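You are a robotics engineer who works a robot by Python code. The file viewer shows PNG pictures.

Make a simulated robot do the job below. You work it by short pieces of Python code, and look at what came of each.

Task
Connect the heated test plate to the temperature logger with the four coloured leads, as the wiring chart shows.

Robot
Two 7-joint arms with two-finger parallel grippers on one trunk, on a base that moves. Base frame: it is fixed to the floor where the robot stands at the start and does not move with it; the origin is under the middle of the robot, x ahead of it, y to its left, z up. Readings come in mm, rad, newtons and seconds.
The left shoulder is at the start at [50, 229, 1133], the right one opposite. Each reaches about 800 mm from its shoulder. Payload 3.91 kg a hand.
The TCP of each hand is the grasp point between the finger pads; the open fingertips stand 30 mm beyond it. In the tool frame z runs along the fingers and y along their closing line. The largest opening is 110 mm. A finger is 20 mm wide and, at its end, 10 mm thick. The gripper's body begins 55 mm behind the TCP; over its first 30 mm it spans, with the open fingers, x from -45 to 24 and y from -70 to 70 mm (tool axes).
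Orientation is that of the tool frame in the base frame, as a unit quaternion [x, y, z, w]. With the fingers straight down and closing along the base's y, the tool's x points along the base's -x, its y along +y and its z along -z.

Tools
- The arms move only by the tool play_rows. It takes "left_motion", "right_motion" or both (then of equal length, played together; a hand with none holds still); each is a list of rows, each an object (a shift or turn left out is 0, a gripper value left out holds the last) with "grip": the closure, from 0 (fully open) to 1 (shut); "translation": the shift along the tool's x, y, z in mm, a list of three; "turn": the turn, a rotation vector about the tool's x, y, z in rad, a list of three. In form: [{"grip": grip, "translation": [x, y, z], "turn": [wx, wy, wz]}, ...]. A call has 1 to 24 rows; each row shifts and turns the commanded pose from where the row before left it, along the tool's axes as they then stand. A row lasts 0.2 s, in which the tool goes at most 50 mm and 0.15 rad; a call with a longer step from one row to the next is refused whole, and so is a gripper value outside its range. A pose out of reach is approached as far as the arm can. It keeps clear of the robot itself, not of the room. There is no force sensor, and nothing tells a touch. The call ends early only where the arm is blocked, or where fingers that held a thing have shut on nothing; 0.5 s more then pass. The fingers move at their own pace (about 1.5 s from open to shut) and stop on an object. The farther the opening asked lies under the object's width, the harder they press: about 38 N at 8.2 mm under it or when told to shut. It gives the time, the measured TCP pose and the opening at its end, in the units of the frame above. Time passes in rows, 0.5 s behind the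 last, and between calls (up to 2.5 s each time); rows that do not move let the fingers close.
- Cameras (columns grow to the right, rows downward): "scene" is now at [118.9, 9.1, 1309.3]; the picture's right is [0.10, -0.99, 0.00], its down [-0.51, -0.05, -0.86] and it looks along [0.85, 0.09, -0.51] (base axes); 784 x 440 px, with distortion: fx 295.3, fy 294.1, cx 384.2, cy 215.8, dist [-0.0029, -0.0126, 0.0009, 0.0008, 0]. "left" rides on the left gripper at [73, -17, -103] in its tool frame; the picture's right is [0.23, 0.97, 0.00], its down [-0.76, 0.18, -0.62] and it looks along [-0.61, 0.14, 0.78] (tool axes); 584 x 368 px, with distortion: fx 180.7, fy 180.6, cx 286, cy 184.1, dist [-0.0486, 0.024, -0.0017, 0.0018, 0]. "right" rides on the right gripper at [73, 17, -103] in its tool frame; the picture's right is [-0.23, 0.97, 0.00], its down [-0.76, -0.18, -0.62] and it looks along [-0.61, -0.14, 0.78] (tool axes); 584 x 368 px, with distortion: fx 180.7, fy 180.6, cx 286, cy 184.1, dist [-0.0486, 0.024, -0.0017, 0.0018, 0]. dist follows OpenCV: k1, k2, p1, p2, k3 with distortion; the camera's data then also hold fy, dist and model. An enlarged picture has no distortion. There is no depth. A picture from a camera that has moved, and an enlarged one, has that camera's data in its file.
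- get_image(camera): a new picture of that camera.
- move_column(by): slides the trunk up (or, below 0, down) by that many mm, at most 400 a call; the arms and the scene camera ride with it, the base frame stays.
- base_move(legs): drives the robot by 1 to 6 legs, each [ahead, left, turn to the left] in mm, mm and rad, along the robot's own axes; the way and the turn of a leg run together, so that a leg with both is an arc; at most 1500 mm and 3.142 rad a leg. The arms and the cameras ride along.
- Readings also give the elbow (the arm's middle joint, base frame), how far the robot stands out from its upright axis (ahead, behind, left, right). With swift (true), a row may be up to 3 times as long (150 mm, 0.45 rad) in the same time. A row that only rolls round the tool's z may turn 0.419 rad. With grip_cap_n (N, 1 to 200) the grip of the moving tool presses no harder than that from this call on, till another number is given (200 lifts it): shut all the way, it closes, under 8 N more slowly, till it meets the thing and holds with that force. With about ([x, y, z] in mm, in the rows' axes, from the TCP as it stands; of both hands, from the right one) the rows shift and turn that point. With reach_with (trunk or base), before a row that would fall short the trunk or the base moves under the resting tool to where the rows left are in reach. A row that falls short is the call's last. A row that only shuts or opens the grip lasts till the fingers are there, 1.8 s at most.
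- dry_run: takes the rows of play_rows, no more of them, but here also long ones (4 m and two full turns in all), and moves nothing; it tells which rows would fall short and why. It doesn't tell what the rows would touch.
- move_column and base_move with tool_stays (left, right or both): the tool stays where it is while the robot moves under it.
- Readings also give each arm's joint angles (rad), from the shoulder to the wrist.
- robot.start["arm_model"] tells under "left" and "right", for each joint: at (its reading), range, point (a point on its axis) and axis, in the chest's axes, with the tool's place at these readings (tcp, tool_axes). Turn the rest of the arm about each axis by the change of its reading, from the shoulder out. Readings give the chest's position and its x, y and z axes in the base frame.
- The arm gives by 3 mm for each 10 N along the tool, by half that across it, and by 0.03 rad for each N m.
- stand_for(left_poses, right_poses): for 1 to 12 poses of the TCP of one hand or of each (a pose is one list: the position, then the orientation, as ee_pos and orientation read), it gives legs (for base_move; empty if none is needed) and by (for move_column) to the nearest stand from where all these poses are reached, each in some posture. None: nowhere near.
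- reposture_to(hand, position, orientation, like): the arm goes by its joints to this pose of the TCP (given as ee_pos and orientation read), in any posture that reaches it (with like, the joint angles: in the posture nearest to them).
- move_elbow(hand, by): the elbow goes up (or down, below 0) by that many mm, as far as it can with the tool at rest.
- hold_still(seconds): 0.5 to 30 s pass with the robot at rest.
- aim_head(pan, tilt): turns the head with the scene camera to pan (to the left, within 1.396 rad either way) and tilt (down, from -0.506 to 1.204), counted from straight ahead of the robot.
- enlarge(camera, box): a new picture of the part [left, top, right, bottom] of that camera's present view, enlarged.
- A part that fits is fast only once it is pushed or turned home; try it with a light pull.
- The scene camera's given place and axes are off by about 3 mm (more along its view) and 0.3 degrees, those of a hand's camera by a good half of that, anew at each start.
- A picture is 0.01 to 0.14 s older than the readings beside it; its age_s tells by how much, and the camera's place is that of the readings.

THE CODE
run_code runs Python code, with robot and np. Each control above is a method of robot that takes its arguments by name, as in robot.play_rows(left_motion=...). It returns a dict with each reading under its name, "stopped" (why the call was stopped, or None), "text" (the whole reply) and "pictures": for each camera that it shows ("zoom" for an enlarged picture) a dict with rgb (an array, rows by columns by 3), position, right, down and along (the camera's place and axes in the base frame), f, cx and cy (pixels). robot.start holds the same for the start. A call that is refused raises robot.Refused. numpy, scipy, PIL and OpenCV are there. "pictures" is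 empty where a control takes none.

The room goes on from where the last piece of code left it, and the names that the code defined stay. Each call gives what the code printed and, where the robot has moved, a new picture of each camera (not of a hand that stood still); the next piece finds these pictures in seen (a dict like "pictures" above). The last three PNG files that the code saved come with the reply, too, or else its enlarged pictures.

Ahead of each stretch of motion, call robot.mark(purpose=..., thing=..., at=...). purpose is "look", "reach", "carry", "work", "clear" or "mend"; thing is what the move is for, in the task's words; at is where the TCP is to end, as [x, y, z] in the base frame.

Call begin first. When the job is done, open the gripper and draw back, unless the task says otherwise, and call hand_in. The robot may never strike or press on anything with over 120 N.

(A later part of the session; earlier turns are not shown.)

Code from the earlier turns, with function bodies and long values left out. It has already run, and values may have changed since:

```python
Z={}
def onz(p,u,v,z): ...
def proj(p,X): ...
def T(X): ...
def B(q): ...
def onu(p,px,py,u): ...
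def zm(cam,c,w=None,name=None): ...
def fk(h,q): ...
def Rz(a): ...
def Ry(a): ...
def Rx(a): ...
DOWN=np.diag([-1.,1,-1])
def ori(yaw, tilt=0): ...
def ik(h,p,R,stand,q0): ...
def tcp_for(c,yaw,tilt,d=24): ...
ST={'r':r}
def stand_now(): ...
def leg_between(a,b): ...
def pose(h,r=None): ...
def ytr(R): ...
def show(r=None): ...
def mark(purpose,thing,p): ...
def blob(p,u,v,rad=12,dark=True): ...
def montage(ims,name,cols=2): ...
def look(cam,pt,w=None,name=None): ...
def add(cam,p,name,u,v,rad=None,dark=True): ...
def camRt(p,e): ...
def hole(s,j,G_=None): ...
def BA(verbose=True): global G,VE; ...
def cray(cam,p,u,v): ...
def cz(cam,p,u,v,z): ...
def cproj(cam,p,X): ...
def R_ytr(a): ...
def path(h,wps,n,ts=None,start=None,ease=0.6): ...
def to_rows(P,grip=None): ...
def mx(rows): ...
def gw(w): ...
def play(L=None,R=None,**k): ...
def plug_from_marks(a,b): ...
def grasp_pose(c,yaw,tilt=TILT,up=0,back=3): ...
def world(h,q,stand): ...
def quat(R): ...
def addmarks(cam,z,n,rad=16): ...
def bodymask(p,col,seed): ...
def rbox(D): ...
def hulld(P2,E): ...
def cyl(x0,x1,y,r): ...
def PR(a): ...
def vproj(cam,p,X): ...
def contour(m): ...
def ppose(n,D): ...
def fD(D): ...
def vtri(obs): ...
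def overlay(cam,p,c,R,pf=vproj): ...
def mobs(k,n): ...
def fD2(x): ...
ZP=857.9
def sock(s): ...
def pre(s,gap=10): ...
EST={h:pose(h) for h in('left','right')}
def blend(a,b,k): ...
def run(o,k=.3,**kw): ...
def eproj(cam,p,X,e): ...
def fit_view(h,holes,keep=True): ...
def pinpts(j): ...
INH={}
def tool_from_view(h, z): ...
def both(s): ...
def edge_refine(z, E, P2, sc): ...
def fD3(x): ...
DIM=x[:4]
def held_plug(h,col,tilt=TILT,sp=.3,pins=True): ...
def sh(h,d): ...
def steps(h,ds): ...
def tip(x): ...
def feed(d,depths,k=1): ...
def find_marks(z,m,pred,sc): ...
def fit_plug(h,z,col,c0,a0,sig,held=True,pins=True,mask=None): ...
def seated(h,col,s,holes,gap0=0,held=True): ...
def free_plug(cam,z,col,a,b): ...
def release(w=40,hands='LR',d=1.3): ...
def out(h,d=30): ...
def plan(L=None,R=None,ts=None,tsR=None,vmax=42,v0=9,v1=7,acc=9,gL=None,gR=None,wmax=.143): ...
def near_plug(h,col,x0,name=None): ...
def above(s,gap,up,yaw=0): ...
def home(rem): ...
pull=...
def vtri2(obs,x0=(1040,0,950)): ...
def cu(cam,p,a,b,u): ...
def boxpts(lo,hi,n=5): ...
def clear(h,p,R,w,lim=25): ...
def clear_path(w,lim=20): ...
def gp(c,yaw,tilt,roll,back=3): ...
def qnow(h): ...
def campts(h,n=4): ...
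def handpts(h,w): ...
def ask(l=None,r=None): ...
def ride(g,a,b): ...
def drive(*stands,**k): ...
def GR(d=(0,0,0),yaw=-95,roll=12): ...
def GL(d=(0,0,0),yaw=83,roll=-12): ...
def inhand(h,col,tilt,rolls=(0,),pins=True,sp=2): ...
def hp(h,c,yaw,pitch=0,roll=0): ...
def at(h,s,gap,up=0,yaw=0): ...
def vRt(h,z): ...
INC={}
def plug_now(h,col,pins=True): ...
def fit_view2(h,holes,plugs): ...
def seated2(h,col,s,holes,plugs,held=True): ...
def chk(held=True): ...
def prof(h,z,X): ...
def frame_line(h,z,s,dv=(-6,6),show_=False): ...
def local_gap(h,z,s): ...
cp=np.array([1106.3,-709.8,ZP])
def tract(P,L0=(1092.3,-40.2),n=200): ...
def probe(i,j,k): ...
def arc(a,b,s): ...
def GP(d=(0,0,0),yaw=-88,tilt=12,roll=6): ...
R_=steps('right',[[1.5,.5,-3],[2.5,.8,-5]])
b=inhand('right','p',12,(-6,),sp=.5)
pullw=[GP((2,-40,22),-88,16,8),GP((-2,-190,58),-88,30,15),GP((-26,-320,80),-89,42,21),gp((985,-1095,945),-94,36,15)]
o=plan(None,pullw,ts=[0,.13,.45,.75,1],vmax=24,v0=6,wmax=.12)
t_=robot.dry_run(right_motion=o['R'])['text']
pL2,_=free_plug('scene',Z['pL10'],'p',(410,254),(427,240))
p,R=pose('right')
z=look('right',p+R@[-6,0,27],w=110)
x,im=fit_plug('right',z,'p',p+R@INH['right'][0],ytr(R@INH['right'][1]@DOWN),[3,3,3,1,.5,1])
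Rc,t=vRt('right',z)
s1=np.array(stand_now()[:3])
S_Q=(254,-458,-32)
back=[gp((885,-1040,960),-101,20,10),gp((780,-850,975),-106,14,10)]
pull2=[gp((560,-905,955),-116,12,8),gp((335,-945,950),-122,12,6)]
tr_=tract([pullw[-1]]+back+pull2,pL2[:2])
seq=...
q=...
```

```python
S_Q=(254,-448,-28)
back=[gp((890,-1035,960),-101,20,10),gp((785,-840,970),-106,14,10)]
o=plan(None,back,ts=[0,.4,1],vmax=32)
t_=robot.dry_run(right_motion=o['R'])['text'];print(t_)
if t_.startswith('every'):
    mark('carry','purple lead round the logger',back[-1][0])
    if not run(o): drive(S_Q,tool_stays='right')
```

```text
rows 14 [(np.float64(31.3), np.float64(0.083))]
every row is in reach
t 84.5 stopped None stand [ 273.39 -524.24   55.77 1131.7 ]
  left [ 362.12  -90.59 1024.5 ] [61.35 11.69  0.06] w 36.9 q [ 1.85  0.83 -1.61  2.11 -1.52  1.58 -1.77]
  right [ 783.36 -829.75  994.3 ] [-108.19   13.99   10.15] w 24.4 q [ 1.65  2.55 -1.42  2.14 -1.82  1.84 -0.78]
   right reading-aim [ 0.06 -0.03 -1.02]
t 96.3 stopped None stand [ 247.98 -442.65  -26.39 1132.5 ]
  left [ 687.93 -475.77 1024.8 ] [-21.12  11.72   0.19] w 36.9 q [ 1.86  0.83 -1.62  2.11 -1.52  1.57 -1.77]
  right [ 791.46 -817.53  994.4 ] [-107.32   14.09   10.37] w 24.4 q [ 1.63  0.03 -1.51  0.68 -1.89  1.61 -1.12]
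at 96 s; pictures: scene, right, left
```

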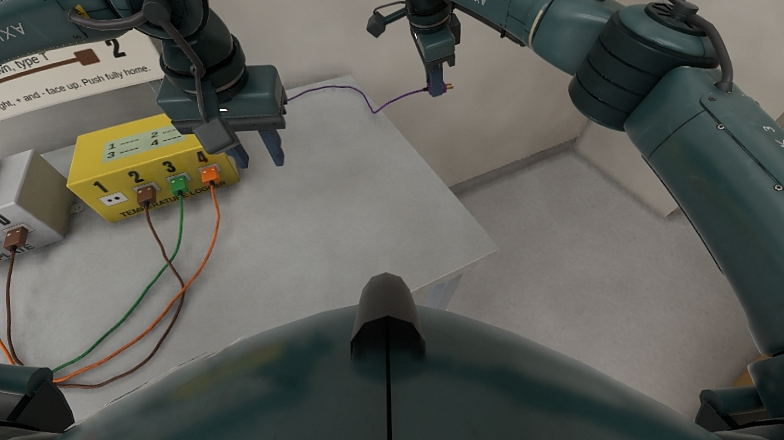

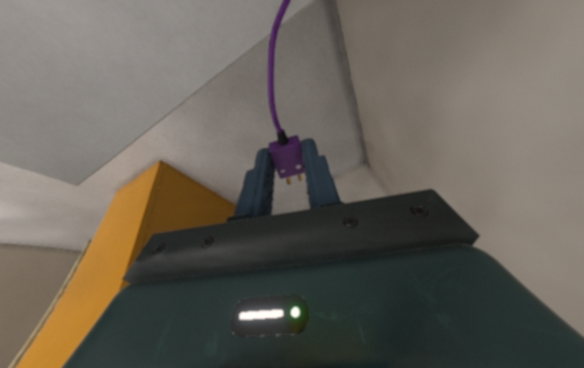

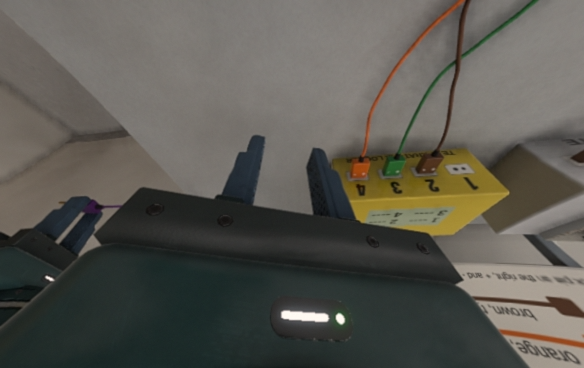

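```python
pull2=[gp((560,-895,955),-116,12,8),gp((320,-940,945),-122,12,6)]
tr_=tract([EST['right']]+pull2,pL2[:2]);print(tr_[::200])
Lx=tr_[-1]
hv=gp((Lx[0]-12,Lx[1]+2,940),Lx[2],12,0)
o=plan([gp((770,-520,985),0,12,0),hv],pull2,ts=[0,.5,1],vmax=28,v1=5,acc=7,gL=gw(50));clear_path(50,60)
t_=robot.dry_run(left_motion=o['L'],right_motion=o['R'])['text'];print(t_,ik('left',*gp((*Lx[:2],ZP),Lx[2],12,0),stand_now(),qnow('left')))
if t_.startswith('every'):
    mark('carry','purple lead to the front of the table',pull2[-1][0]);run(o)
    Z['pL11']=look('left',(*Lx[:2],ZP),w=150,name='z1.png')
```

```text
[[1085.71 -443.24   52.64]
 [1068.77 -458.     40.57]
 [ 890.38 -587.31   31.62]]
rows 22 [(np.float64(16.1), np.float64(0.064)), (np.float64(26.8), np.float64(0.024))]
left {}
right {}
every row is in reach (array([ 1.53,  0.18, -1.77,  0.78, -1.66,  1.42, -1.5 ]), np.float64(0.01808165950896271))
t 101.2 stopped None stand [ 247.98 -442.65  -26.39 1132.5 ]
  left [ 870.54 -590.63  966.1 ] [31.52 12.03  0.07] w 49.8 q [ 1.67  0.24 -1.71  0.92 -1.63  1.56 -1.45]
  right [ 322.07 -930.72  971.7 ] [-123.02   11.72    5.98] w 24.1 q [ 1.48  1.73 -1.38  2.41 -1.71  1.7  -0.8 ]
   left reading-aim [-0.59 -0.86  0.18]
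   right reading-aim [-0.14  0.63  0.92]
at 101 s; pictures: scene, right, left, z1.png
```

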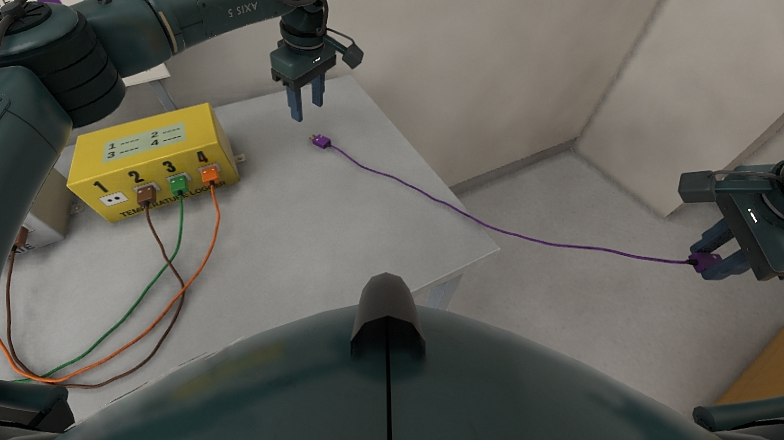

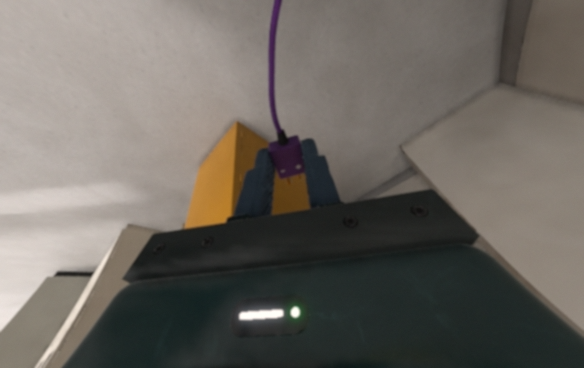

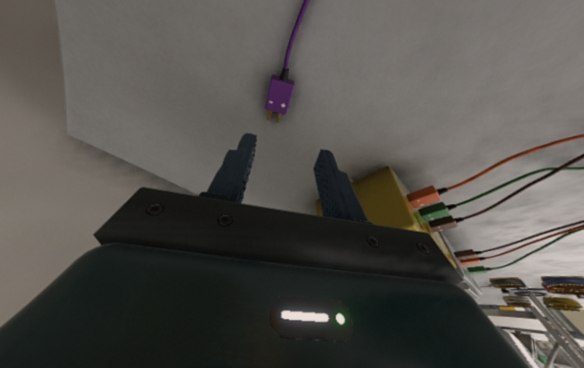

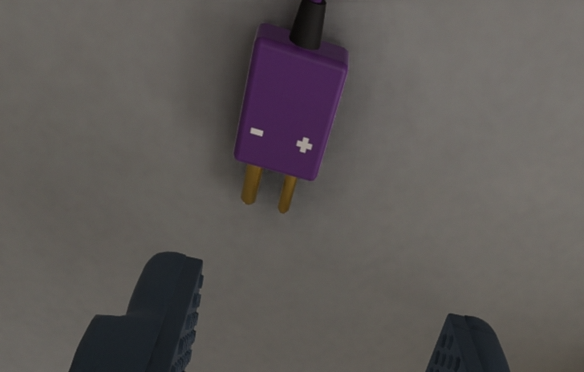

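```python
x,i1=free_plug('left',Z['pL11'],'p',(304,145),(257,132))
z=look('left',x[:3]);x2,i1=fit_plug('left',z,'p',x[:3],x[3:],[5,5,1,5,1,1],held=False)
zs=look('scene',x[:3]);x3,i2=fit_plug('scene',zs,'p',x[:3],x[3:],[5,5,.1,5,1,1],held=False)
c=np.r_[(x[:2]+x2[:2])/2,ZP]
assert np.abs(x2[4:]).max()<2
o=plan([grasp_pose(c,x2[3],up=24),grasp_pose(c,x2[3],up=0)],ts=[0,.65,1])
mark('reach','purple lead, plate-end plug',grasp_pose(c,x2[3])[0]);run(o)
a,i3=near_plug('left','p',np.r_[c,x2[3],0,0]);montage([i1,i3],'z1.png')
```

```text
left plug [ 876.02 -603.37  857.89   28.86   -0.02    0.01] marks res [ 0.1  -0.04  0.13 -0.1 ] edge rms 0.44 488 93 98
left plug [ 876.07 -603.26  857.73   28.92   -0.46    0.19] marks res [-0.03  0.07  0.25 -0.14] edge rms 0.46 753 148 152
scene plug [ 876.5  -602.32  857.89   28.93   -0.38    0.16] marks res [-0.02  0.13  0.03  0.21] edge rms 0.31 358 37 49
rows 6 [(np.float64(22.8), np.float64(0.017))]
t 102.9 stopped None stand [ 247.98 -442.65  -26.39 1132.5 ]
  left [ 869.2  -607.32  884.5 ] [28.88 11.71  0.24] w 49.8 q [ 1.53  0.17 -1.75  0.82 -1.68  1.43 -1.49]
  right [ 321.   -930.89  971.3 ] [-123.02   11.72    5.98] w 24.1 q [ 1.48  1.72 -1.38  2.41 -1.71  1.7  -0.8 ]
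   left reading-aim [0.6  0.11 0.68]
left plug [ 877.57 -602.28  856.55   28.97   -0.07    0.53] marks res [ 0.31 -0.39  0.9  -0.64] edge rms 0.89 713 67 74
   in tool [-3.89  0.24 29.35] yaw diff 0.10
at 103 s; pictures: scene, left, z1.png
```

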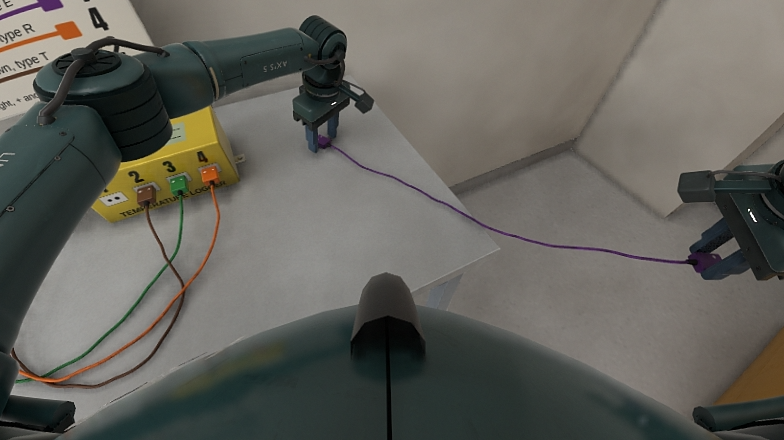

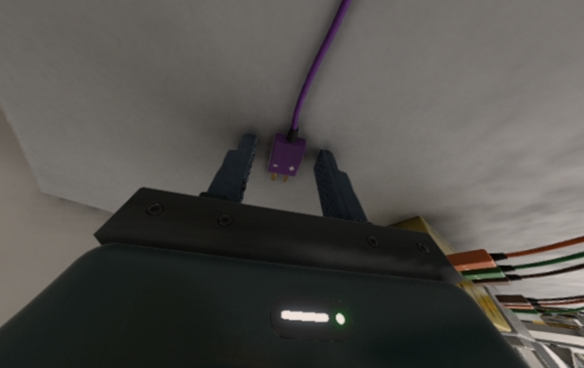

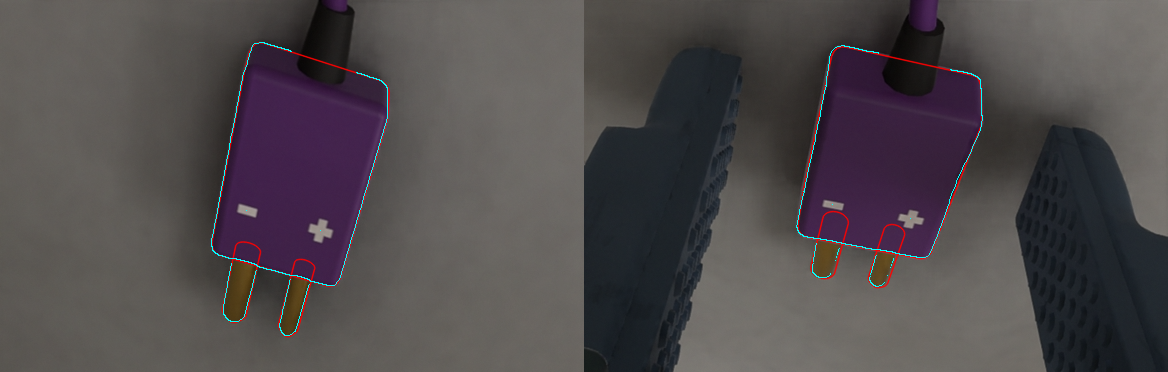

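```python
run({'L':steps('left',[[0,0,-1.2]])+[{'grip':1.}]})
assert 22<ST['r']['left_grip_width']<26
S_F=(278,-105,0);s2=stand_now()
tl=ride(gp((735,85,1080),55,12,0),S_F,s2);tr=ride(gp((630,-455,1080),-82,12,6),S_F,s2);print(tl[0],tr[0])
o=plan([grasp_pose(c+[-12,-2,40],29),tl],[gp((338,-936,972),-121,12,6),tr],ts=[0,.25,1],vmax=34);clear_path(24,40)
t_=robot.dry_run(left_motion=o['L'],right_motion=o['R'])['text'];print(t_,np.linalg.norm(ST['path']['L'][:,:3]-ST['path']['R'][:,:3],axis=1))
if t_.startswith('every'):
    mark('carry','purple lead to plate B and logger 1',pre('B')[0])
    if not run(o): Z['hang']=zm('scene',(450,150),w=500,name='z1.png')
```

```text
t 103.8 stopped None stand [ 247.98 -442.65  -26.39 1132.5 ]
  left [ 868.02 -606.77  883.9 ] [28.92 12.01 -0.18] w 23.8 q [ 1.53  0.17 -1.75  0.83 -1.69  1.42 -1.48]
  right [ 321.   -930.89  971.3 ] [-123.02   11.72    5.98] w 24.1 q [ 1.48  1.72 -1.38  2.41 -1.71  1.7  -0.8 ]
   left reading-aim [-0.76  0.63  1.08]
[ 734.33 -479.65 1105.92] [ 407.84 -903.71 1105.78]
rows 13 [(np.float64(32.6), np.float64(0.001)), (np.float64(20.8), np.float64(0.029))]
left {('fing', 'table'): (0.5, 0)}
right {}
every row is in reach [641.25 635.41 623.46 605.79 586.69 571.43 559.49 550.24 543.36 539.   536.71 535.66 535.28 535.18]
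t 106.8 stopped None stand [ 247.98 -442.65  -26.39 1132.3 ]
  left [ 734.19 -480.15 1104.9 ] [28.93 11.96 -0.28] w 23.8 q [ 2.05  0.67 -1.67  1.77 -1.36  1.79 -1.11]
  right [ 406.66 -902.62 1105.5 ] [-109.91   12.06    6.08] w 24.1 q [ 1.95  1.29 -1.4   2.16 -1.41  2.02 -0.83]
   left reading-aim [-0.15 -0.5  -1.02]
   right reading-aim [-1.18  1.08 -0.28]
at 107 s; pictures: scene, right, left, z1.png
```

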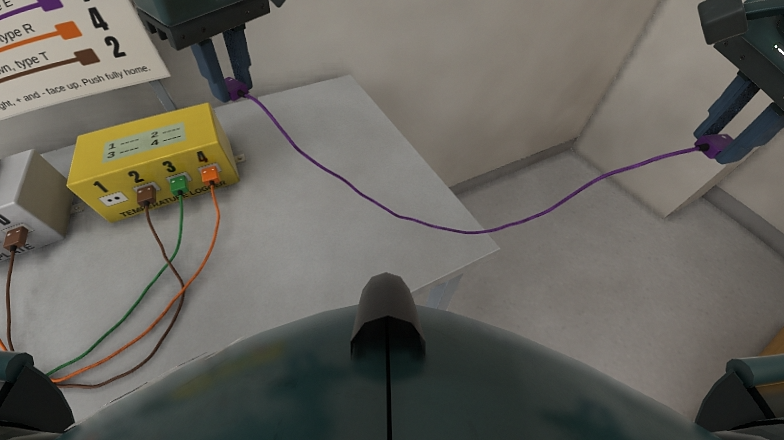

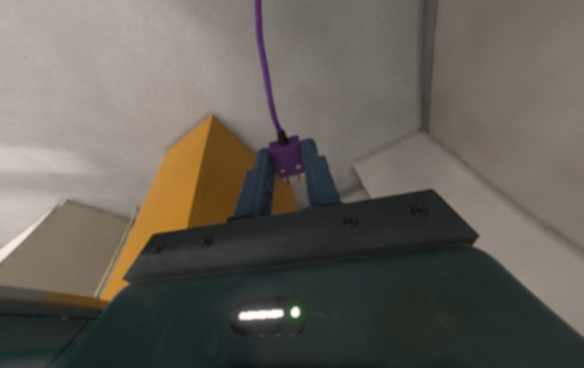

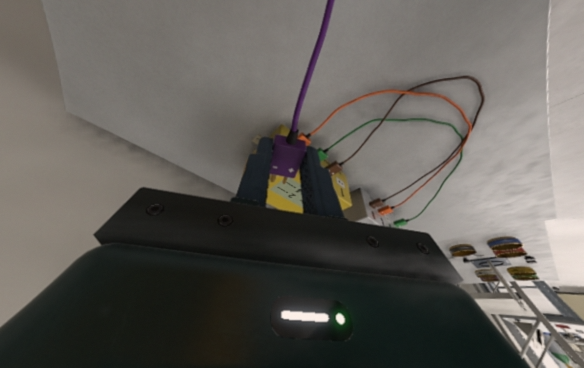

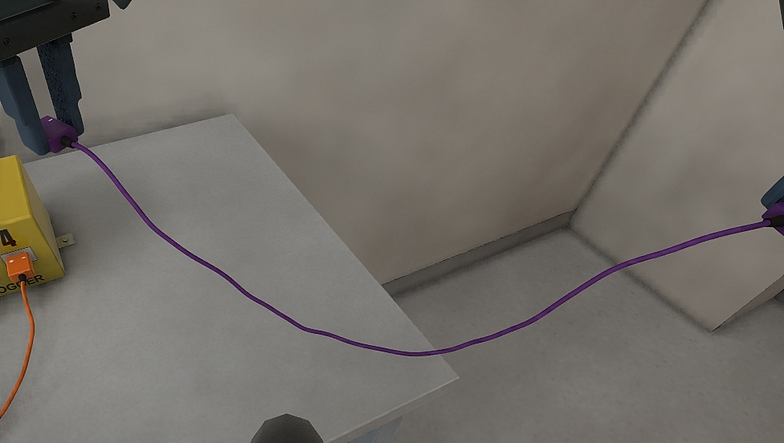

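```python
pa,pb=pose('left')[0],pose('right')[0];n=np.cross(pb-pa,[0,0,1]);zz=[]
for a_ in[(305,328),(360,345),(420,354),(480,341)]:
    o_,d=cray('scene',Z['hang'],*a_);zz.append(o_+d*((pa-o_)@n)/(d@n))
print(np.array(zz))
a=inhand('left','p',12,(0,),sp=.3,pins=False)
if min(z_[2] for z_ in zz)>890: drive(S_F)
```

```text
[[ 605.08 -646.68  880.61]
 [ 566.48 -696.47  865.48]
 [ 526.18 -748.46  866.61]
 [ 495.01 -788.67  904.95]]
left plug [ 742.04 -476.59 1078.53   28.36   -0.53    0.4 ] marks res [-0.24 -0.29  0.35 -0.47] edge rms 0.54 295 0 0
   in hand [-2.94 -0.55 27.59] rel ypr [-0.51 -0.5   0.68] marks [ 28.33 -76.74 -61.06 -93.64]
at 107 s; pictures: 574_zoom.png
```

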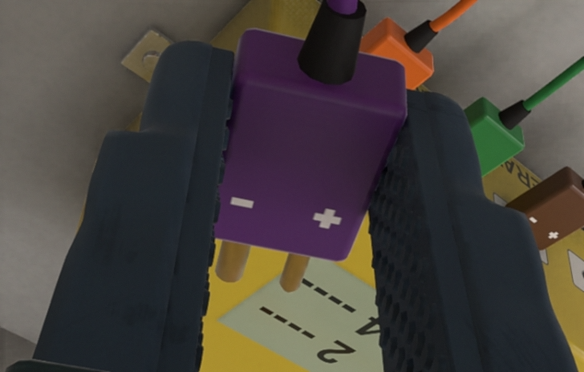

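```python
px=[(74,143),(100,162),(152,227),(222,273),(250,296),(305,328),(360,345),(420,354),(480,341),(535,319),(615,268),(700,241),(770,223)]
nn=n/np.linalg.norm(n);nn*=np.sign(nn@(np.array([248,-442,1000])-pa))
for k in(0,15,30,45):
    P=[]
    for i,a_ in enumerate(px):
        o_,d=cray('scene',Z['hang'],*a_);off=8+k*np.sin(np.pi*i/(len(px)-1))**.5;P.append(o_+d*((pa+nn*off-o_)@nn)/(d@nn))
    P=np.array(P);print(k,np.linalg.norm(np.diff(P,axis=0),axis=1).sum(),P[:,2].min(),P[0],P[-1])
```

```text
0 682.334210419018 876.3727892474728 [ 716.14 -490.37 1082.02] [ 412.66 -881.84 1082.66]
15 657.1376904597801 896.8056008181508 [ 716.14 -490.37 1082.02] [ 412.66 -881.84 1082.66]
30 639.4159134548423 917.2384123888288 [ 716.14 -490.37 1082.02] [ 412.66 -881.84 1082.66]
45 626.6799241332712 937.5574105895462 [ 716.14 -490.37 1082.02] [ 412.66 -881.84 1082.66]
at 107 s; pictures: none, as the robot has not moved
```

```python
Rc,t=vRt('left',a[2]);INC['left']=(Rc.T@(a[0][:3]-t),Rc.T@PR(a[0][3:]))
st=drive(S_F)
a=inhand('left','p',12,(0,),sp=.3);b=inhand('right','p',12,(-6.3,),sp=.3)
for h,(x,_,z) in(('left',a),('right',b)):
    R,t=vRt(h,z);new=(R.T@(x[:3]-t),R.T@PR(x[3:]));print(h,INC[h][0],new[0]);INC[h]=new
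INH['left']=(np.array([-3.5,0,27.3]),INH['left'][1]);INH['right']=(np.array([-5,1,28.5]),INH['right'][1])
wl=[hp('left',(738,60,990),34),at('left','B',18,36,3),at('left','B',5)]
wr=[hp('right',(705,-335,995),-45),at('right','1',18,38,-3),at('right','1',5)]
o=plan(wl,wr,ts=[0,.42,.82,1]);clear_path(25,30)
t_=robot.dry_run(left_motion=o['L'],right_motion=o['R'])['text'];print(t_)
if t_.startswith('every') and not st:
    mark('carry','purple lead to plate B and logger 1',wl[-1][0]);run(o)
    montage([a[1],b[1],look('left',sock('B')-[22,0,0],w=130),look('right',sock('1')-[22,0,0],w=130)],'z1.png')
```

```text
t 111.1 stopped None stand [ 281.01 -106.19   -0.43 1131.7 ]
  left [ 730.74   71.04 1105.6 ] [54.34 12.   -0.09] w 23.8 q [ 2.04  0.67 -1.67  1.77 -1.36  1.79 -1.11]
  right [ 622.11 -452.49 1106.4 ] [-83.9   12.09   6.2 ] w 24.1 q [ 1.95  1.29 -1.4   2.16 -1.41  2.02 -0.83]
left plug [ 737.04   77.93 1080.58   53.65   -0.19   -0.29] marks res [-0.15 -0.23  0.3  -0.27] edge rms 0.49 296 81 94
   in hand [-3.87 -1.06 26.4 ] rel ypr [-0.67 -0.18 -0.2 ] marks [ 28.16 -77.22 -61.14 -94.08]
right plug [ 626.74 -463.36 1078.41  -83.26   -0.17    0.15] marks res [-0.31 -0.39  0.04 -0.22] edge rms 0.46 302 79 105
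   in hand [-5.19  0.21 29.94] rel ypr [-0.67 -0.26 -5.91] marks [ 67.65 -96.06 -18.19 -72.57]
left [ -0.23 -21.46 147.75] [ -0.27 -21.49 147.48]
right [  1.85 -21.65 151.43] [  1.82 -21.67 151.25]
rows 16 [(np.float64(18.3), np.float64(0.101)), (np.float64(33.4), np.float64(0.138))]
left {}
right {}
every row is in reach
t 114.7 stopped None stand [ 281.01 -105.96   -0.43 1132.  ]
  left [788.09  20.49 927.2 ] [ 1.1  12.08  0.27] w 23.8 q [ 1.68  0.59 -1.78  1.71 -1.7   1.33 -1.98]
  right [ 786.52 -230.37  927.8 ] [-0.89 12.2   6.  ] w 24.1 q [ 1.52  0.63 -1.57  1.71 -1.76  1.36 -2.04]
   left reading-aim [-0.5  -0.56 -0.12]
   right reading-aim [-0.7   0.27 -0.11]
at 115 s; pictures: scene, right, left, z1.png
```

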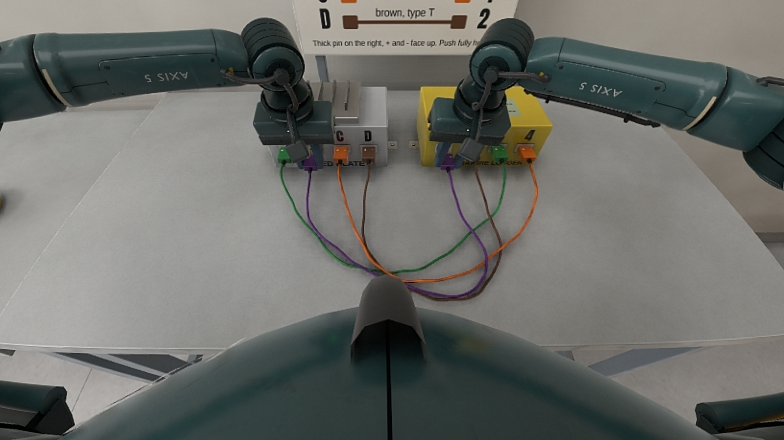

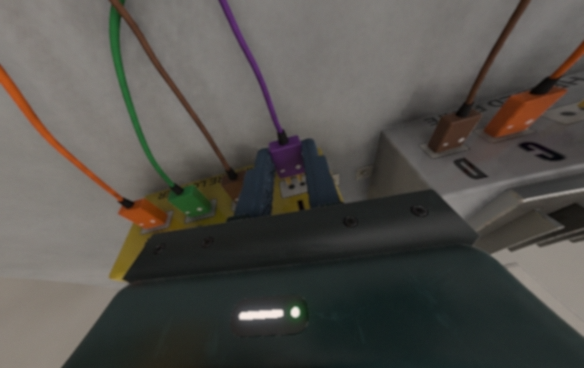

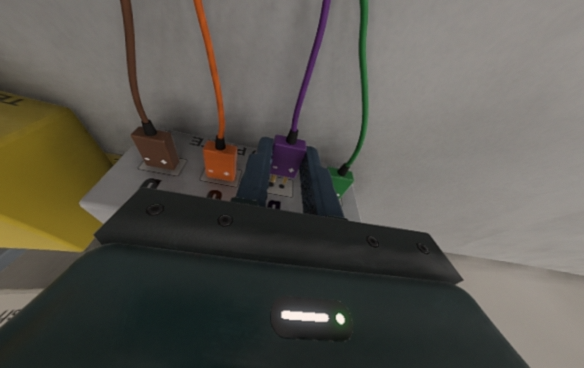

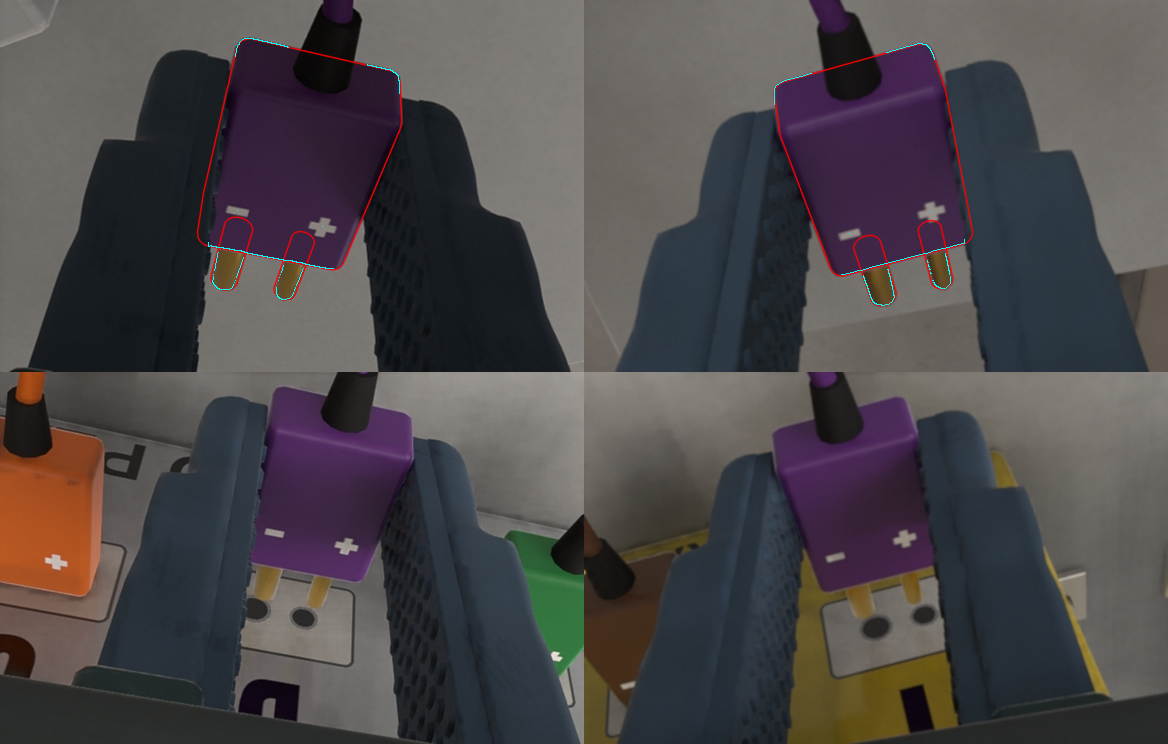

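```python
PLL=[('C','o'),('D','b')];PLR=[('3','g'),('4','o'),('D','b')]
fit_view2('left',[('B',0)],PLL);fit_view2('right',both('1'),PLR)
A_=plug_now('left','p');B_=plug_now('right','p',False)
dl=sock('B')-(tip(A_[0])+tip(A_[1]))/2;dr=sock('1')-(tip(B_[0])+tip(B_[1]))/2;print(dl,dr)
montage([A_[3],B_[3]],'z1.png')
```

```text
left view err [-0.6   0.63  0.67  0.08 -0.07 -0.06] res [-0.06 -0.65  0.11  1.68  0.11  1.28  0.2  -0.02 -0.29 -1.04]
right view err [-0.63 -0.04 -0.62  0.06 -0.04  0.13] res [-0.01 -0.27 -0.19 -0.26 -0.15 -0.12  0.33 -0.14 -0.42  0.29  0.42  0.49 -0.32  0.91  0.62 -0.09]
left plug [797.21  21.72 901.98   0.72  -0.59   0.03] marks res [ 0.04 -0.26  0.08 -0.21] edge rms 0.45 295 72 69
   rigid [797.59  21.74 901.58   0.48  -0.34  -0.01] tip [829.73  22.02 901.39] refit tip [829.35  22.12 901.64] marks [ 28.55 -77.09 -60.69 -93.9 ]
right plug [ 797.2  -227.74  901.57   -0.8    -1.11    0.18] marks res [-0.2  -0.2   0.18 -0.36] edge rms 0.44 301 0 0
   rigid [ 797.67 -227.74  901.16   -0.25    0.04   -0.02] tip [ 829.81 -227.88  901.18] refit tip [ 829.34 -228.19  900.95] marks [ 67.12 -95.93 -19.23 -72.84]
[ 5.37 -0.81 -0.14] [5.7  1.3  0.31]
at 115 s; pictures: z1.png
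```

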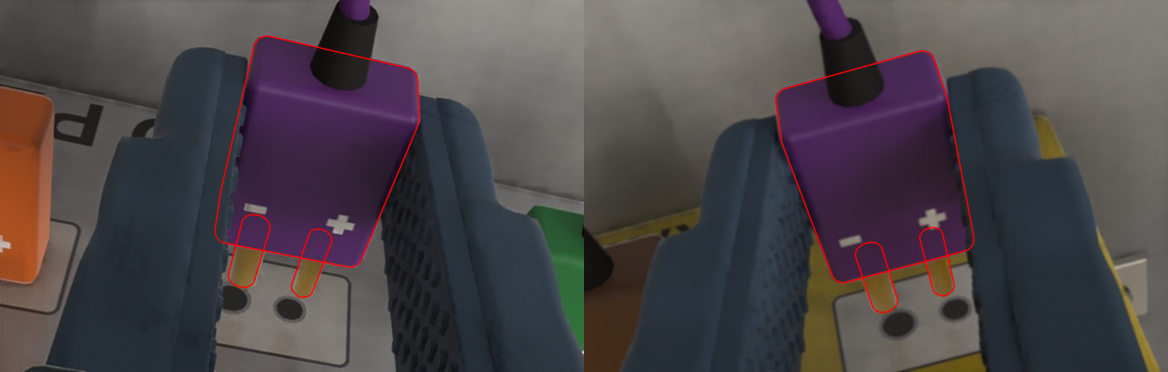

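```python
mark('work','purple plugs into B and 1',sh('left',dl+[15,0,0])[0])
run({'L':steps('left',feed(dl,[-.5,2,4.2])),'R':steps('right',feed(dr,[-.5,2,4.2]))},k=0)
fit_view2('left',[],PLL);fit_view2('right',[],PLR)
A_=plug_now('left','p',False);B_=plug_now('right','p',False)
dl=sock('B')-tip(A_[0]);dr=sock('1')-tip(B_[0]);print(dl,dr)
montage([A_[2],B_[2]],'z1.png')
```

```text
t 115.9 stopped None stand [ 280.92 -105.92   -0.43 1131.9 ]
  left [797.23  20.   924.8 ] [ 0.63 11.94  0.24] w 23.8 q [ 1.68  0.58 -1.77  1.67 -1.69  1.33 -2.01]
  right [ 797.7  -228.83  927.8 ] [-0.4  12.01  6.  ] w 24.1 q [ 1.52  0.61 -1.57  1.67 -1.75  1.36 -2.08]
   left reading-aim [-0.78 -0.08 -2.34]
   right reading-aim [ 0.8   0.42 -0.39]
left view err [ 0.24  0.55 -0.88 -0.02 -0.01  0.09] res [ 0.02  0.25 -0.12  0.14  0.18  0.12 -0.08 -0.5 ]
right view err [-0.5  -0.63 -0.96 -0.   -0.07  0.09] res [-0.23 -0.5   0.16 -0.46 -0.5   0.2   0.47  0.53 -0.45  0.64  0.55 -0.43]
left plug [806.08  20.96 901.65   0.2   -0.64   0.24] marks res [ 0.07 -0.29  0.02 -0.13] edge rms 0.46 294 0 0
   rigid [806.71  20.98 900.94  -0.12  -0.16   0.16] tip [838.85  20.91 900.85] refit tip [838.22  21.07 901.29] marks [ 28.83 -76.63 -60.56 -93.55]
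right plug [ 805.82 -226.35  901.51   -0.33   -1.28    0.12] marks res [-0.04 -0.22  0.02 -0.34] edge rms 0.49 301 0 0
   rigid [ 806.24 -226.32  901.22    0.15   -0.15   -0.09] tip [ 838.38 -226.24  901.14] refit tip [ 837.95 -226.53  900.79] marks [ 66.7  -96.25 -19.22 -73.15]
[-3.94  0.35  0.53] [-3.11 -0.5   0.24]
at 116 s; pictures: scene, right, left, z1.png
```

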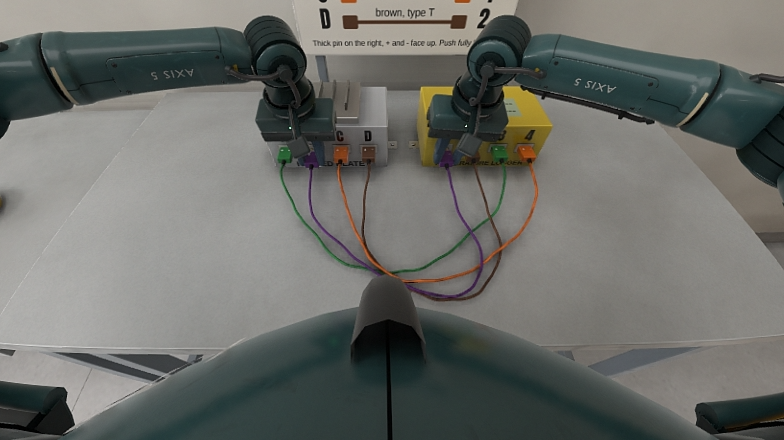

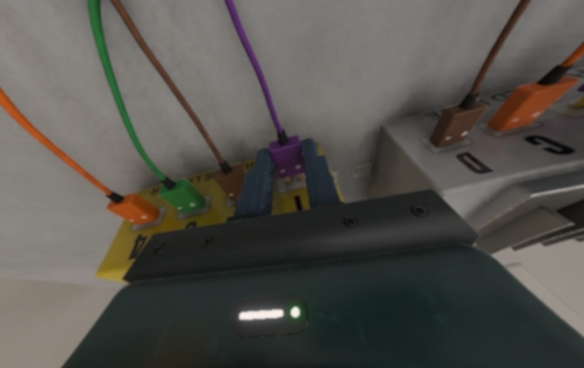

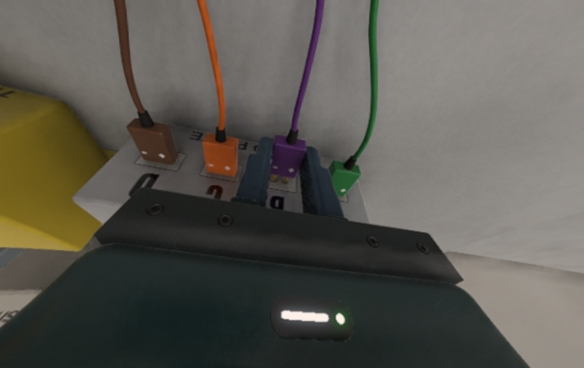

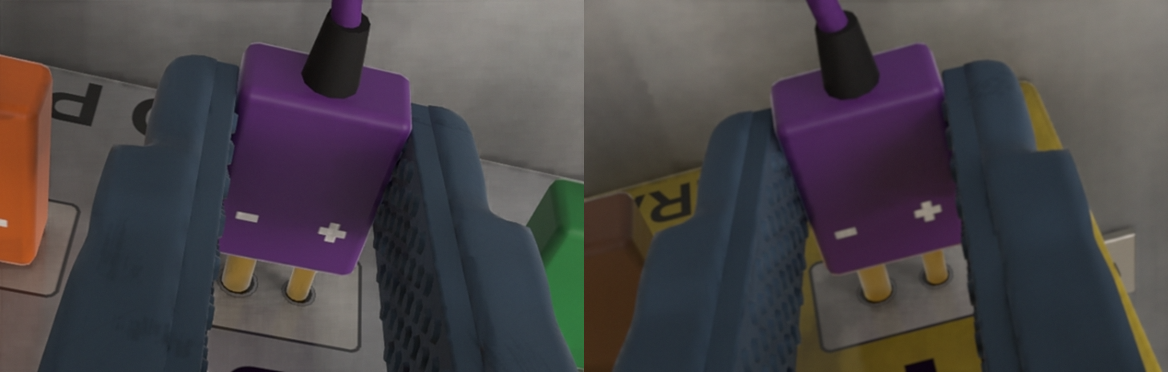

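```python
def chk(held=True):
    a=seated2('left','p','B',[],PLL,held);b=seated2('right','p','1',[],PLR,held);local_gap('left',a[1],'B');local_gap('right',b[1],'1');return a,b
mark('work','purple plugs home in B and 1',sh('left',[11.5,0,0])[0])
run({'L':steps('left',home(11.4)),'R':steps('right',home(11.8))},k=0)
a,b=chk()
if max(a[0],b[0])<-0.05:
    mark('work','light pull on the purple plugs',sh('left',[-7.6,0,0])[0])
    run({'L':steps('left',pull),'R':steps('right',pull)},k=0)
    a,b=chk()
montage([a[1],b[1],a[2],b[2]],'z1.png')
```

```text
t 117.3 stopped None stand [ 280.92 -105.92   -0.43 1131.4 ]
  left [810.5   20.34 927.6 ] [ 0.72 11.19  0.52] w 23.8 q [ 1.67  0.55 -1.77  1.58 -1.67  1.33 -2.07]
  right [ 809.58 -229.61  927.  ] [-0.24 11.35  5.65] w 24.1 q [ 1.52  0.57 -1.56  1.59 -1.73  1.36 -2.13]
   left reading-aim [-5.1   0.26  0.46]
   right reading-aim [-5.32 -0.35 -1.19]
left view err [ 0.19  1.27 -1.39 -0.02 -0.03  0.07] res [-0.09  0.16  0.03  0.16  0.24  0.19 -0.18 -0.48]
left plug [819.08  21.2  901.39  -0.09  -0.46   0.12] marks res [-0.09 -0.86  0.49 -0.54] edge rms 0.70 294 0 0
   == B gap -1.01 marks mrad [ 28.9  -76.65 -60.58 -93.56]
right view err [-0.53 -0.48 -1.33  0.02  0.03  0.08] res [-0.56 -0.47  0.12 -0.51 -0.49  0.26  0.79  0.5  -0.41  0.71  0.57 -0.5 ]
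numpy/_core/_methods.py:222: RuntimeWarning: Degrees of freedom <= 0 for slice
  ret = _var(a, axis=axis, dtype=dtype, out=out, ddof=ddof,
numpy/_core/_methods.py:180: RuntimeWarning: invalid value encountered in divide
  arrmean = um.true_divide(arrmean, div, out=arrmean,
numpy/_core/_methods.py:214: RuntimeWarning: invalid value encountered in scalar divide
  ret = ret.dtype.type(ret / rcount)
right plug [ 818.84 -226.4   901.38   -0.1     0.01    0.  ] marks res [-0.39  0.03  0.33 -0.05] edge rms nan 0 0 0
   == 1 gap -0.41 marks mrad [ 66.9  -96.22 -19.49 -73.14]
B border 11.58 edge 5.94 local gap -0.00
1 border 11.06 edge 5.28 local gap 0.16
t 118.0 stopped None stand [ 281.36 -105.91   -0.43 1130.7 ]
  left [810.05  20.55 927.1 ] [ 0.53 12.03  0.11] w 23.8 q [ 1.67  0.56 -1.77  1.61 -1.68  1.32 -2.05]
  right [ 809.23 -229.66  926.5 ] [-0.29 12.12  5.96] w 24.1 q [ 1.52  0.58 -1.56  1.61 -1.74  1.36 -2.11]
   left reading-aim [ 2.04  0.48 -0.04]
   right reading-aim [ 1.92 -0.4  -1.69]
left view err [ 0.1   1.47 -0.28 -0.03 -0.02  0.18] res [-0.03  0.42 -0.15  0.31  0.24  0.   -0.05 -0.7 ]
left plug [818.69  21.17 901.38  -0.01  -0.3    0.04] marks res [ 0.06 -0.54  0.2  -0.39] edge rms 0.53 297 0 0
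   == B gap -0.62 marks mrad [ 28.64 -76.7  -60.62 -93.55]
right view err [ 0.01  0.4  -0.81 -0.02 -0.06  0.02] res [-0.34 -0.41  0.27 -0.46 -0.6   0.29  0.58  0.45 -0.59  0.72  0.7  -0.58]
right plug [ 818.53 -226.42  901.38   -0.31   -0.23    0.14] marks res [-0.33 -0.19  0.21 -0.31] edge rms 0.54 302 0 0
   == 1 gap -0.10 marks mrad [ 67.22 -95.95 -19.2  -72.96]
B border 11.50 edge 5.68 local gap 0.21
1 border 11.16 edge 5.22 local gap 0.35
at 118 s; pictures: scene, right, left, z1.png
```

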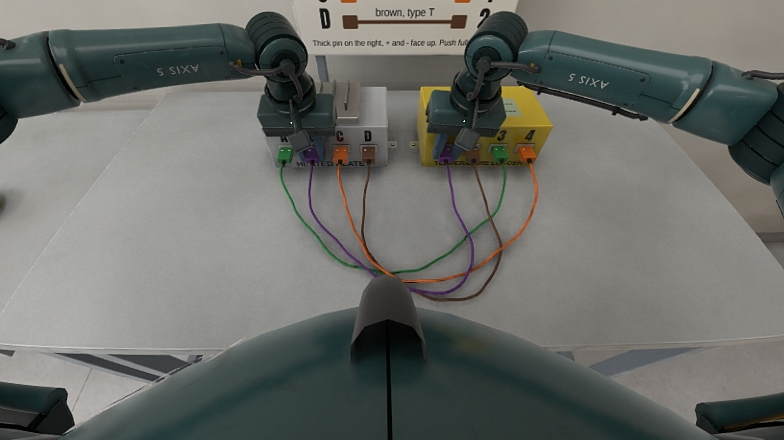

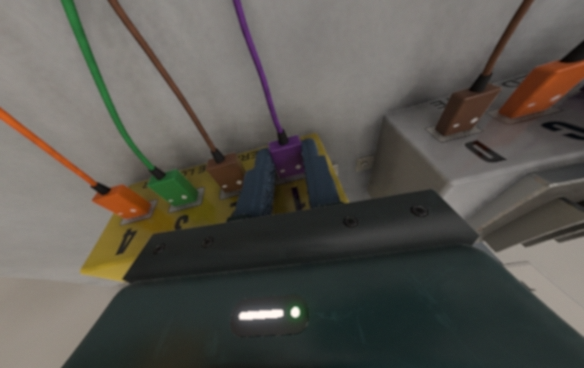

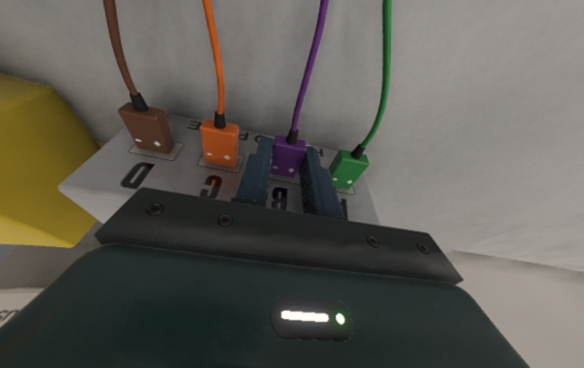

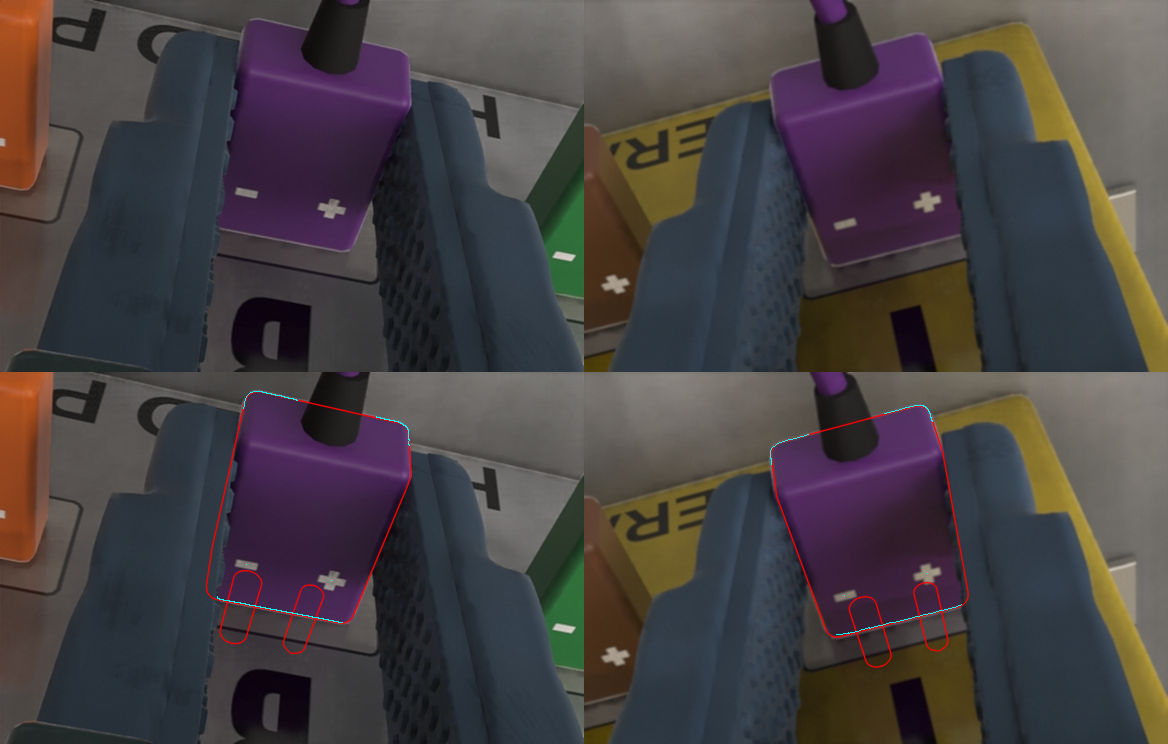

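```python
fl=gp((665,120,1060),0,8,0);fr=gp((665,-340,1060),0,8,0)
mark('clear','purple plugs',fl[0]);release(36,d=2.2)
a,b=chk(False)
for h,s in(('left','A'),('left','C'),('left','D'),('right','3'),('right','4')): local_gap(h,look(h,sock(s)),s)
if max(a[0],b[0])<0.15:
    o=plan([out('left',34),fl],[out('right',34),fr],ts=[0,.28,1]);clear_path(36);run(o)
    zp=look('scene',(825,-5,905),name='z1.png');zl=look('scene',(840,-305,915),name='z2.png')
    fit_view2('scene',[],[('A','g'),('D','b'),('2','b'),('3','g')])
    for s,col in zip('ABCD1234','gpobpbgo'):
        z=zp if s in 'ABCD' else zl
        x,_=fit_plug('scene',z,col,sock(s)-[DIM[0]/2,0,0],[0,0,0],[5,.3,.05,.5,.2,.3],held=False,pins=False);print('==',s,round(sock(s)[0]-x[0]-DIM[0]/2,2))
```

```text
t 119.1 stopped None stand [ 281.01 -105.96   -0.43 1132.3 ]
  left [808.85  20.34 924.9 ] [ 0.89 12.06  0.19] w 36.0 q [ 1.67  0.56 -1.77  1.61 -1.68  1.32 -2.05]
  right [ 808.12 -230.14  929.5 ] [-0.29 12.12  5.96] w 36.1 q [ 1.52  0.58 -1.56  1.61 -1.74  1.36 -2.11]
   left reading-aim [-1.36  0.26 -2.24]
   right reading-aim [-1.39 -0.88  1.31]
left view err [ 0.85  1.71  0.44 -0.02 -0.01  0.05] res [ 0.02  0.15 -0.15  0.02  0.35  0.38 -0.2  -0.52]
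left plug [818.69  21.31 901.27   0.79  -0.46   1.43] marks res [ 0.55  0.11  0.87 -0.62] edge rms 0.89 792 0 0
   == B gap -0.62 marks mrad [ 29.63 -79.76 -60.23 -97.09]
right view err [ 0.55  0.27 -0.45  0.02  0.05  0.11] res [-0.46 -0.21  0.08 -0.33 -0.54  0.1   0.79  0.28 -0.46  0.65  0.62 -0.48]
right plug [ 818.63 -226.26  901.27    0.15   -0.59    0.47] marks res [-0.   -0.3   0.44 -0.59] edge rms 1.09 702 0 0
   == 1 gap -0.20 marks mrad [  62.59 -100.65  -23.01  -77.43]
B border 11.40 edge 5.52 local gap 0.27
1 border 11.18 edge 5.24 local gap 0.34
A border 14.98 edge 5.84 local gap 3.66
C border 11.22 edge 5.50 local gap 0.10
D border 11.10 edge 5.50 local gap -0.03
3 border 11.18 edge 5.36 local gap 0.21
4 border 11.24 edge 5.58 local gap 0.04
rows 11 [(np.float64(40.2), np.float64(0.014)), (np.float64(40.5), np.float64(0.024))]
left {('fing', 'plate'): (9.3, 0)}
right {('fing', 'logger'): (10.1, 0)}
t 121.8 stopped None stand [ 281.01 -105.96   -0.43 1132.7 ]
  left [ 657.12  120.75 1086.3 ] [ 0.13  8.27 -0.31] w 36.0 q [ 2.01  1.04 -1.57  2.12 -1.3   1.71 -2.04]
  right [ 658.45 -338.83 1085.7 ] [0.08 8.2  0.42] w 36.1 q [ 1.84  1.02 -1.37  2.11 -1.35  1.79 -2.03]
   left reading-aim [-1.19  0.75  0.06]
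   right reading-aim [ 0.14  1.17 -0.54]
scene view err [-0.57 -0.16 -0.57  0.01  0.07  0.01] res [ 0.36  0.17  0.33  0.15 -0.67 -0.42 -0.93 -0.18  0.94  0.21  0.54 -0.08 -0.11  0.27 -0.5  -0.12]
scene plug [818.41  73.54 901.38  -0.    -0.08   0.14] marks res [-0.19  0.09 -0.14 -0.09] edge rms 0.44 324 0 0
== A -0.42
scene plug [818.35  21.08 901.37   0.26  -0.06  -0.09] marks res [-0.05 -0.13 -0.1   0.15] edge rms 0.40 264 0 0
== B -0.28
scene plug [818.25 -30.77 901.38  -0.08   0.17   0.19] marks res [-0.19 -0.23 -0.31 -0.24] edge rms 0.66 309 0 0
== C -0.1
scene plug [818.6  -82.97 901.38   0.37   0.     0.03] marks res [ 0.01 -0.17 -0.25  0.06] edge rms 0.35 292 0 0
== D -0.38
scene plug [ 818.53 -226.5   901.37   -0.54    0.     -0.11] marks res [-0.07 -0.15 -0.1  -0.02] edge rms 0.61 310 0 0
== 1 -0.09
scene plug [ 818.69 -278.47  901.37   -0.51   -0.01    0.03] marks res [-0.   -0.06 -0.04 -0.01] edge rms 0.62 293 0 0
== 2 -0.18
scene plug [ 818.83 -330.76  901.39    0.07    0.15   -0.21] marks res [ 0.1   0.14 -0.18  0.14] edge rms 0.44 382 0 0
== 3 -0.25
scene plug [ 818.91 -382.64  901.38    0.13    0.22   -0.15] marks res [ 0.1   0.13 -0.19 -0.26] edge rms 0.49 343 0 0
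== 4 -0.24
at 122 s; pictures: scene, right, left, z1.png, z2.png
```

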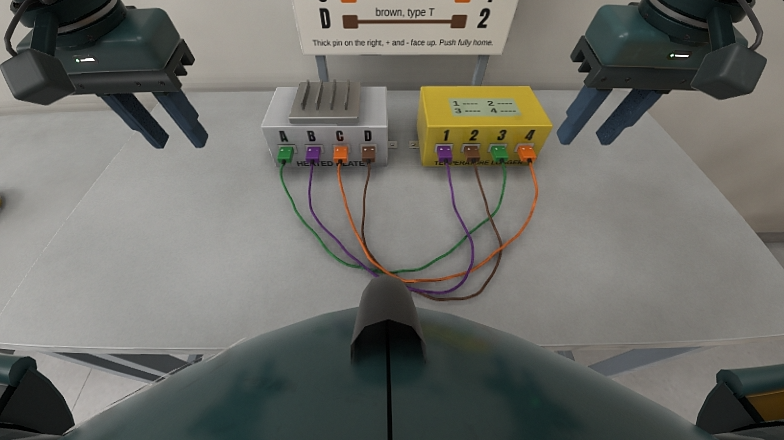

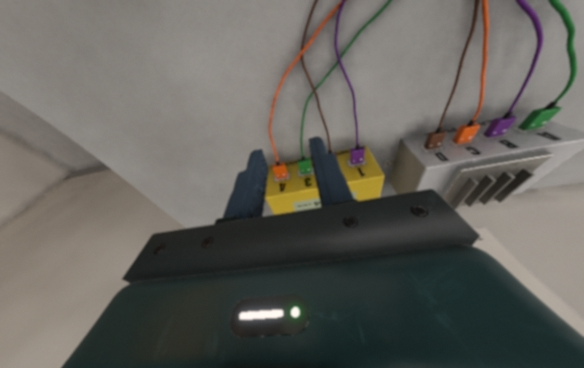

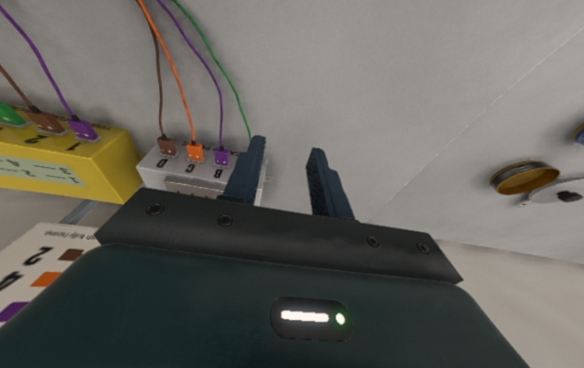

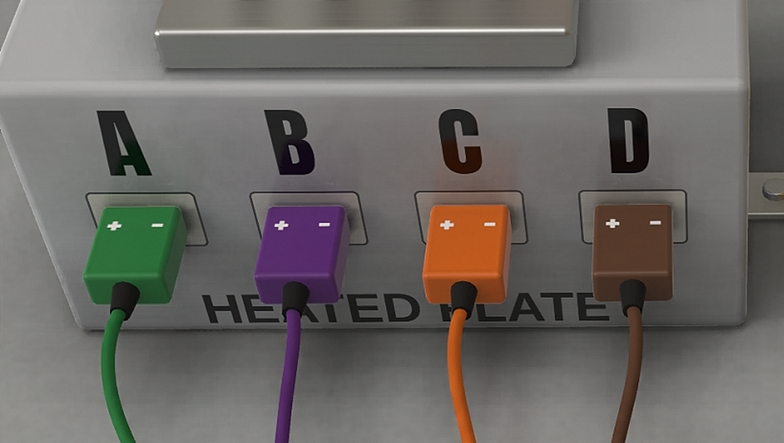

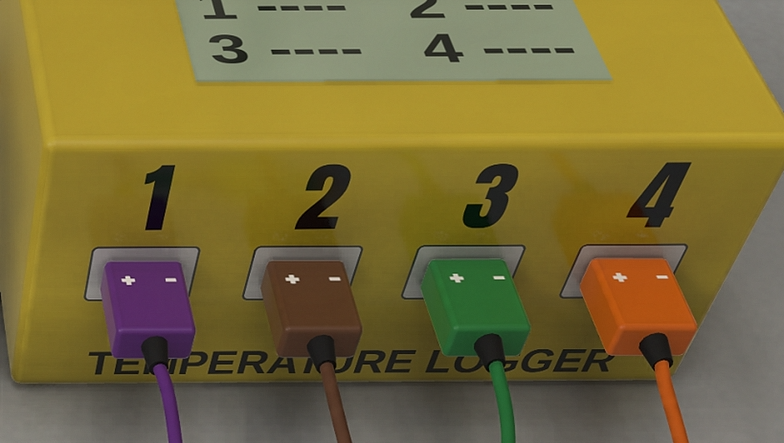

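Request:
hand_in()

```text
Handed in.
```

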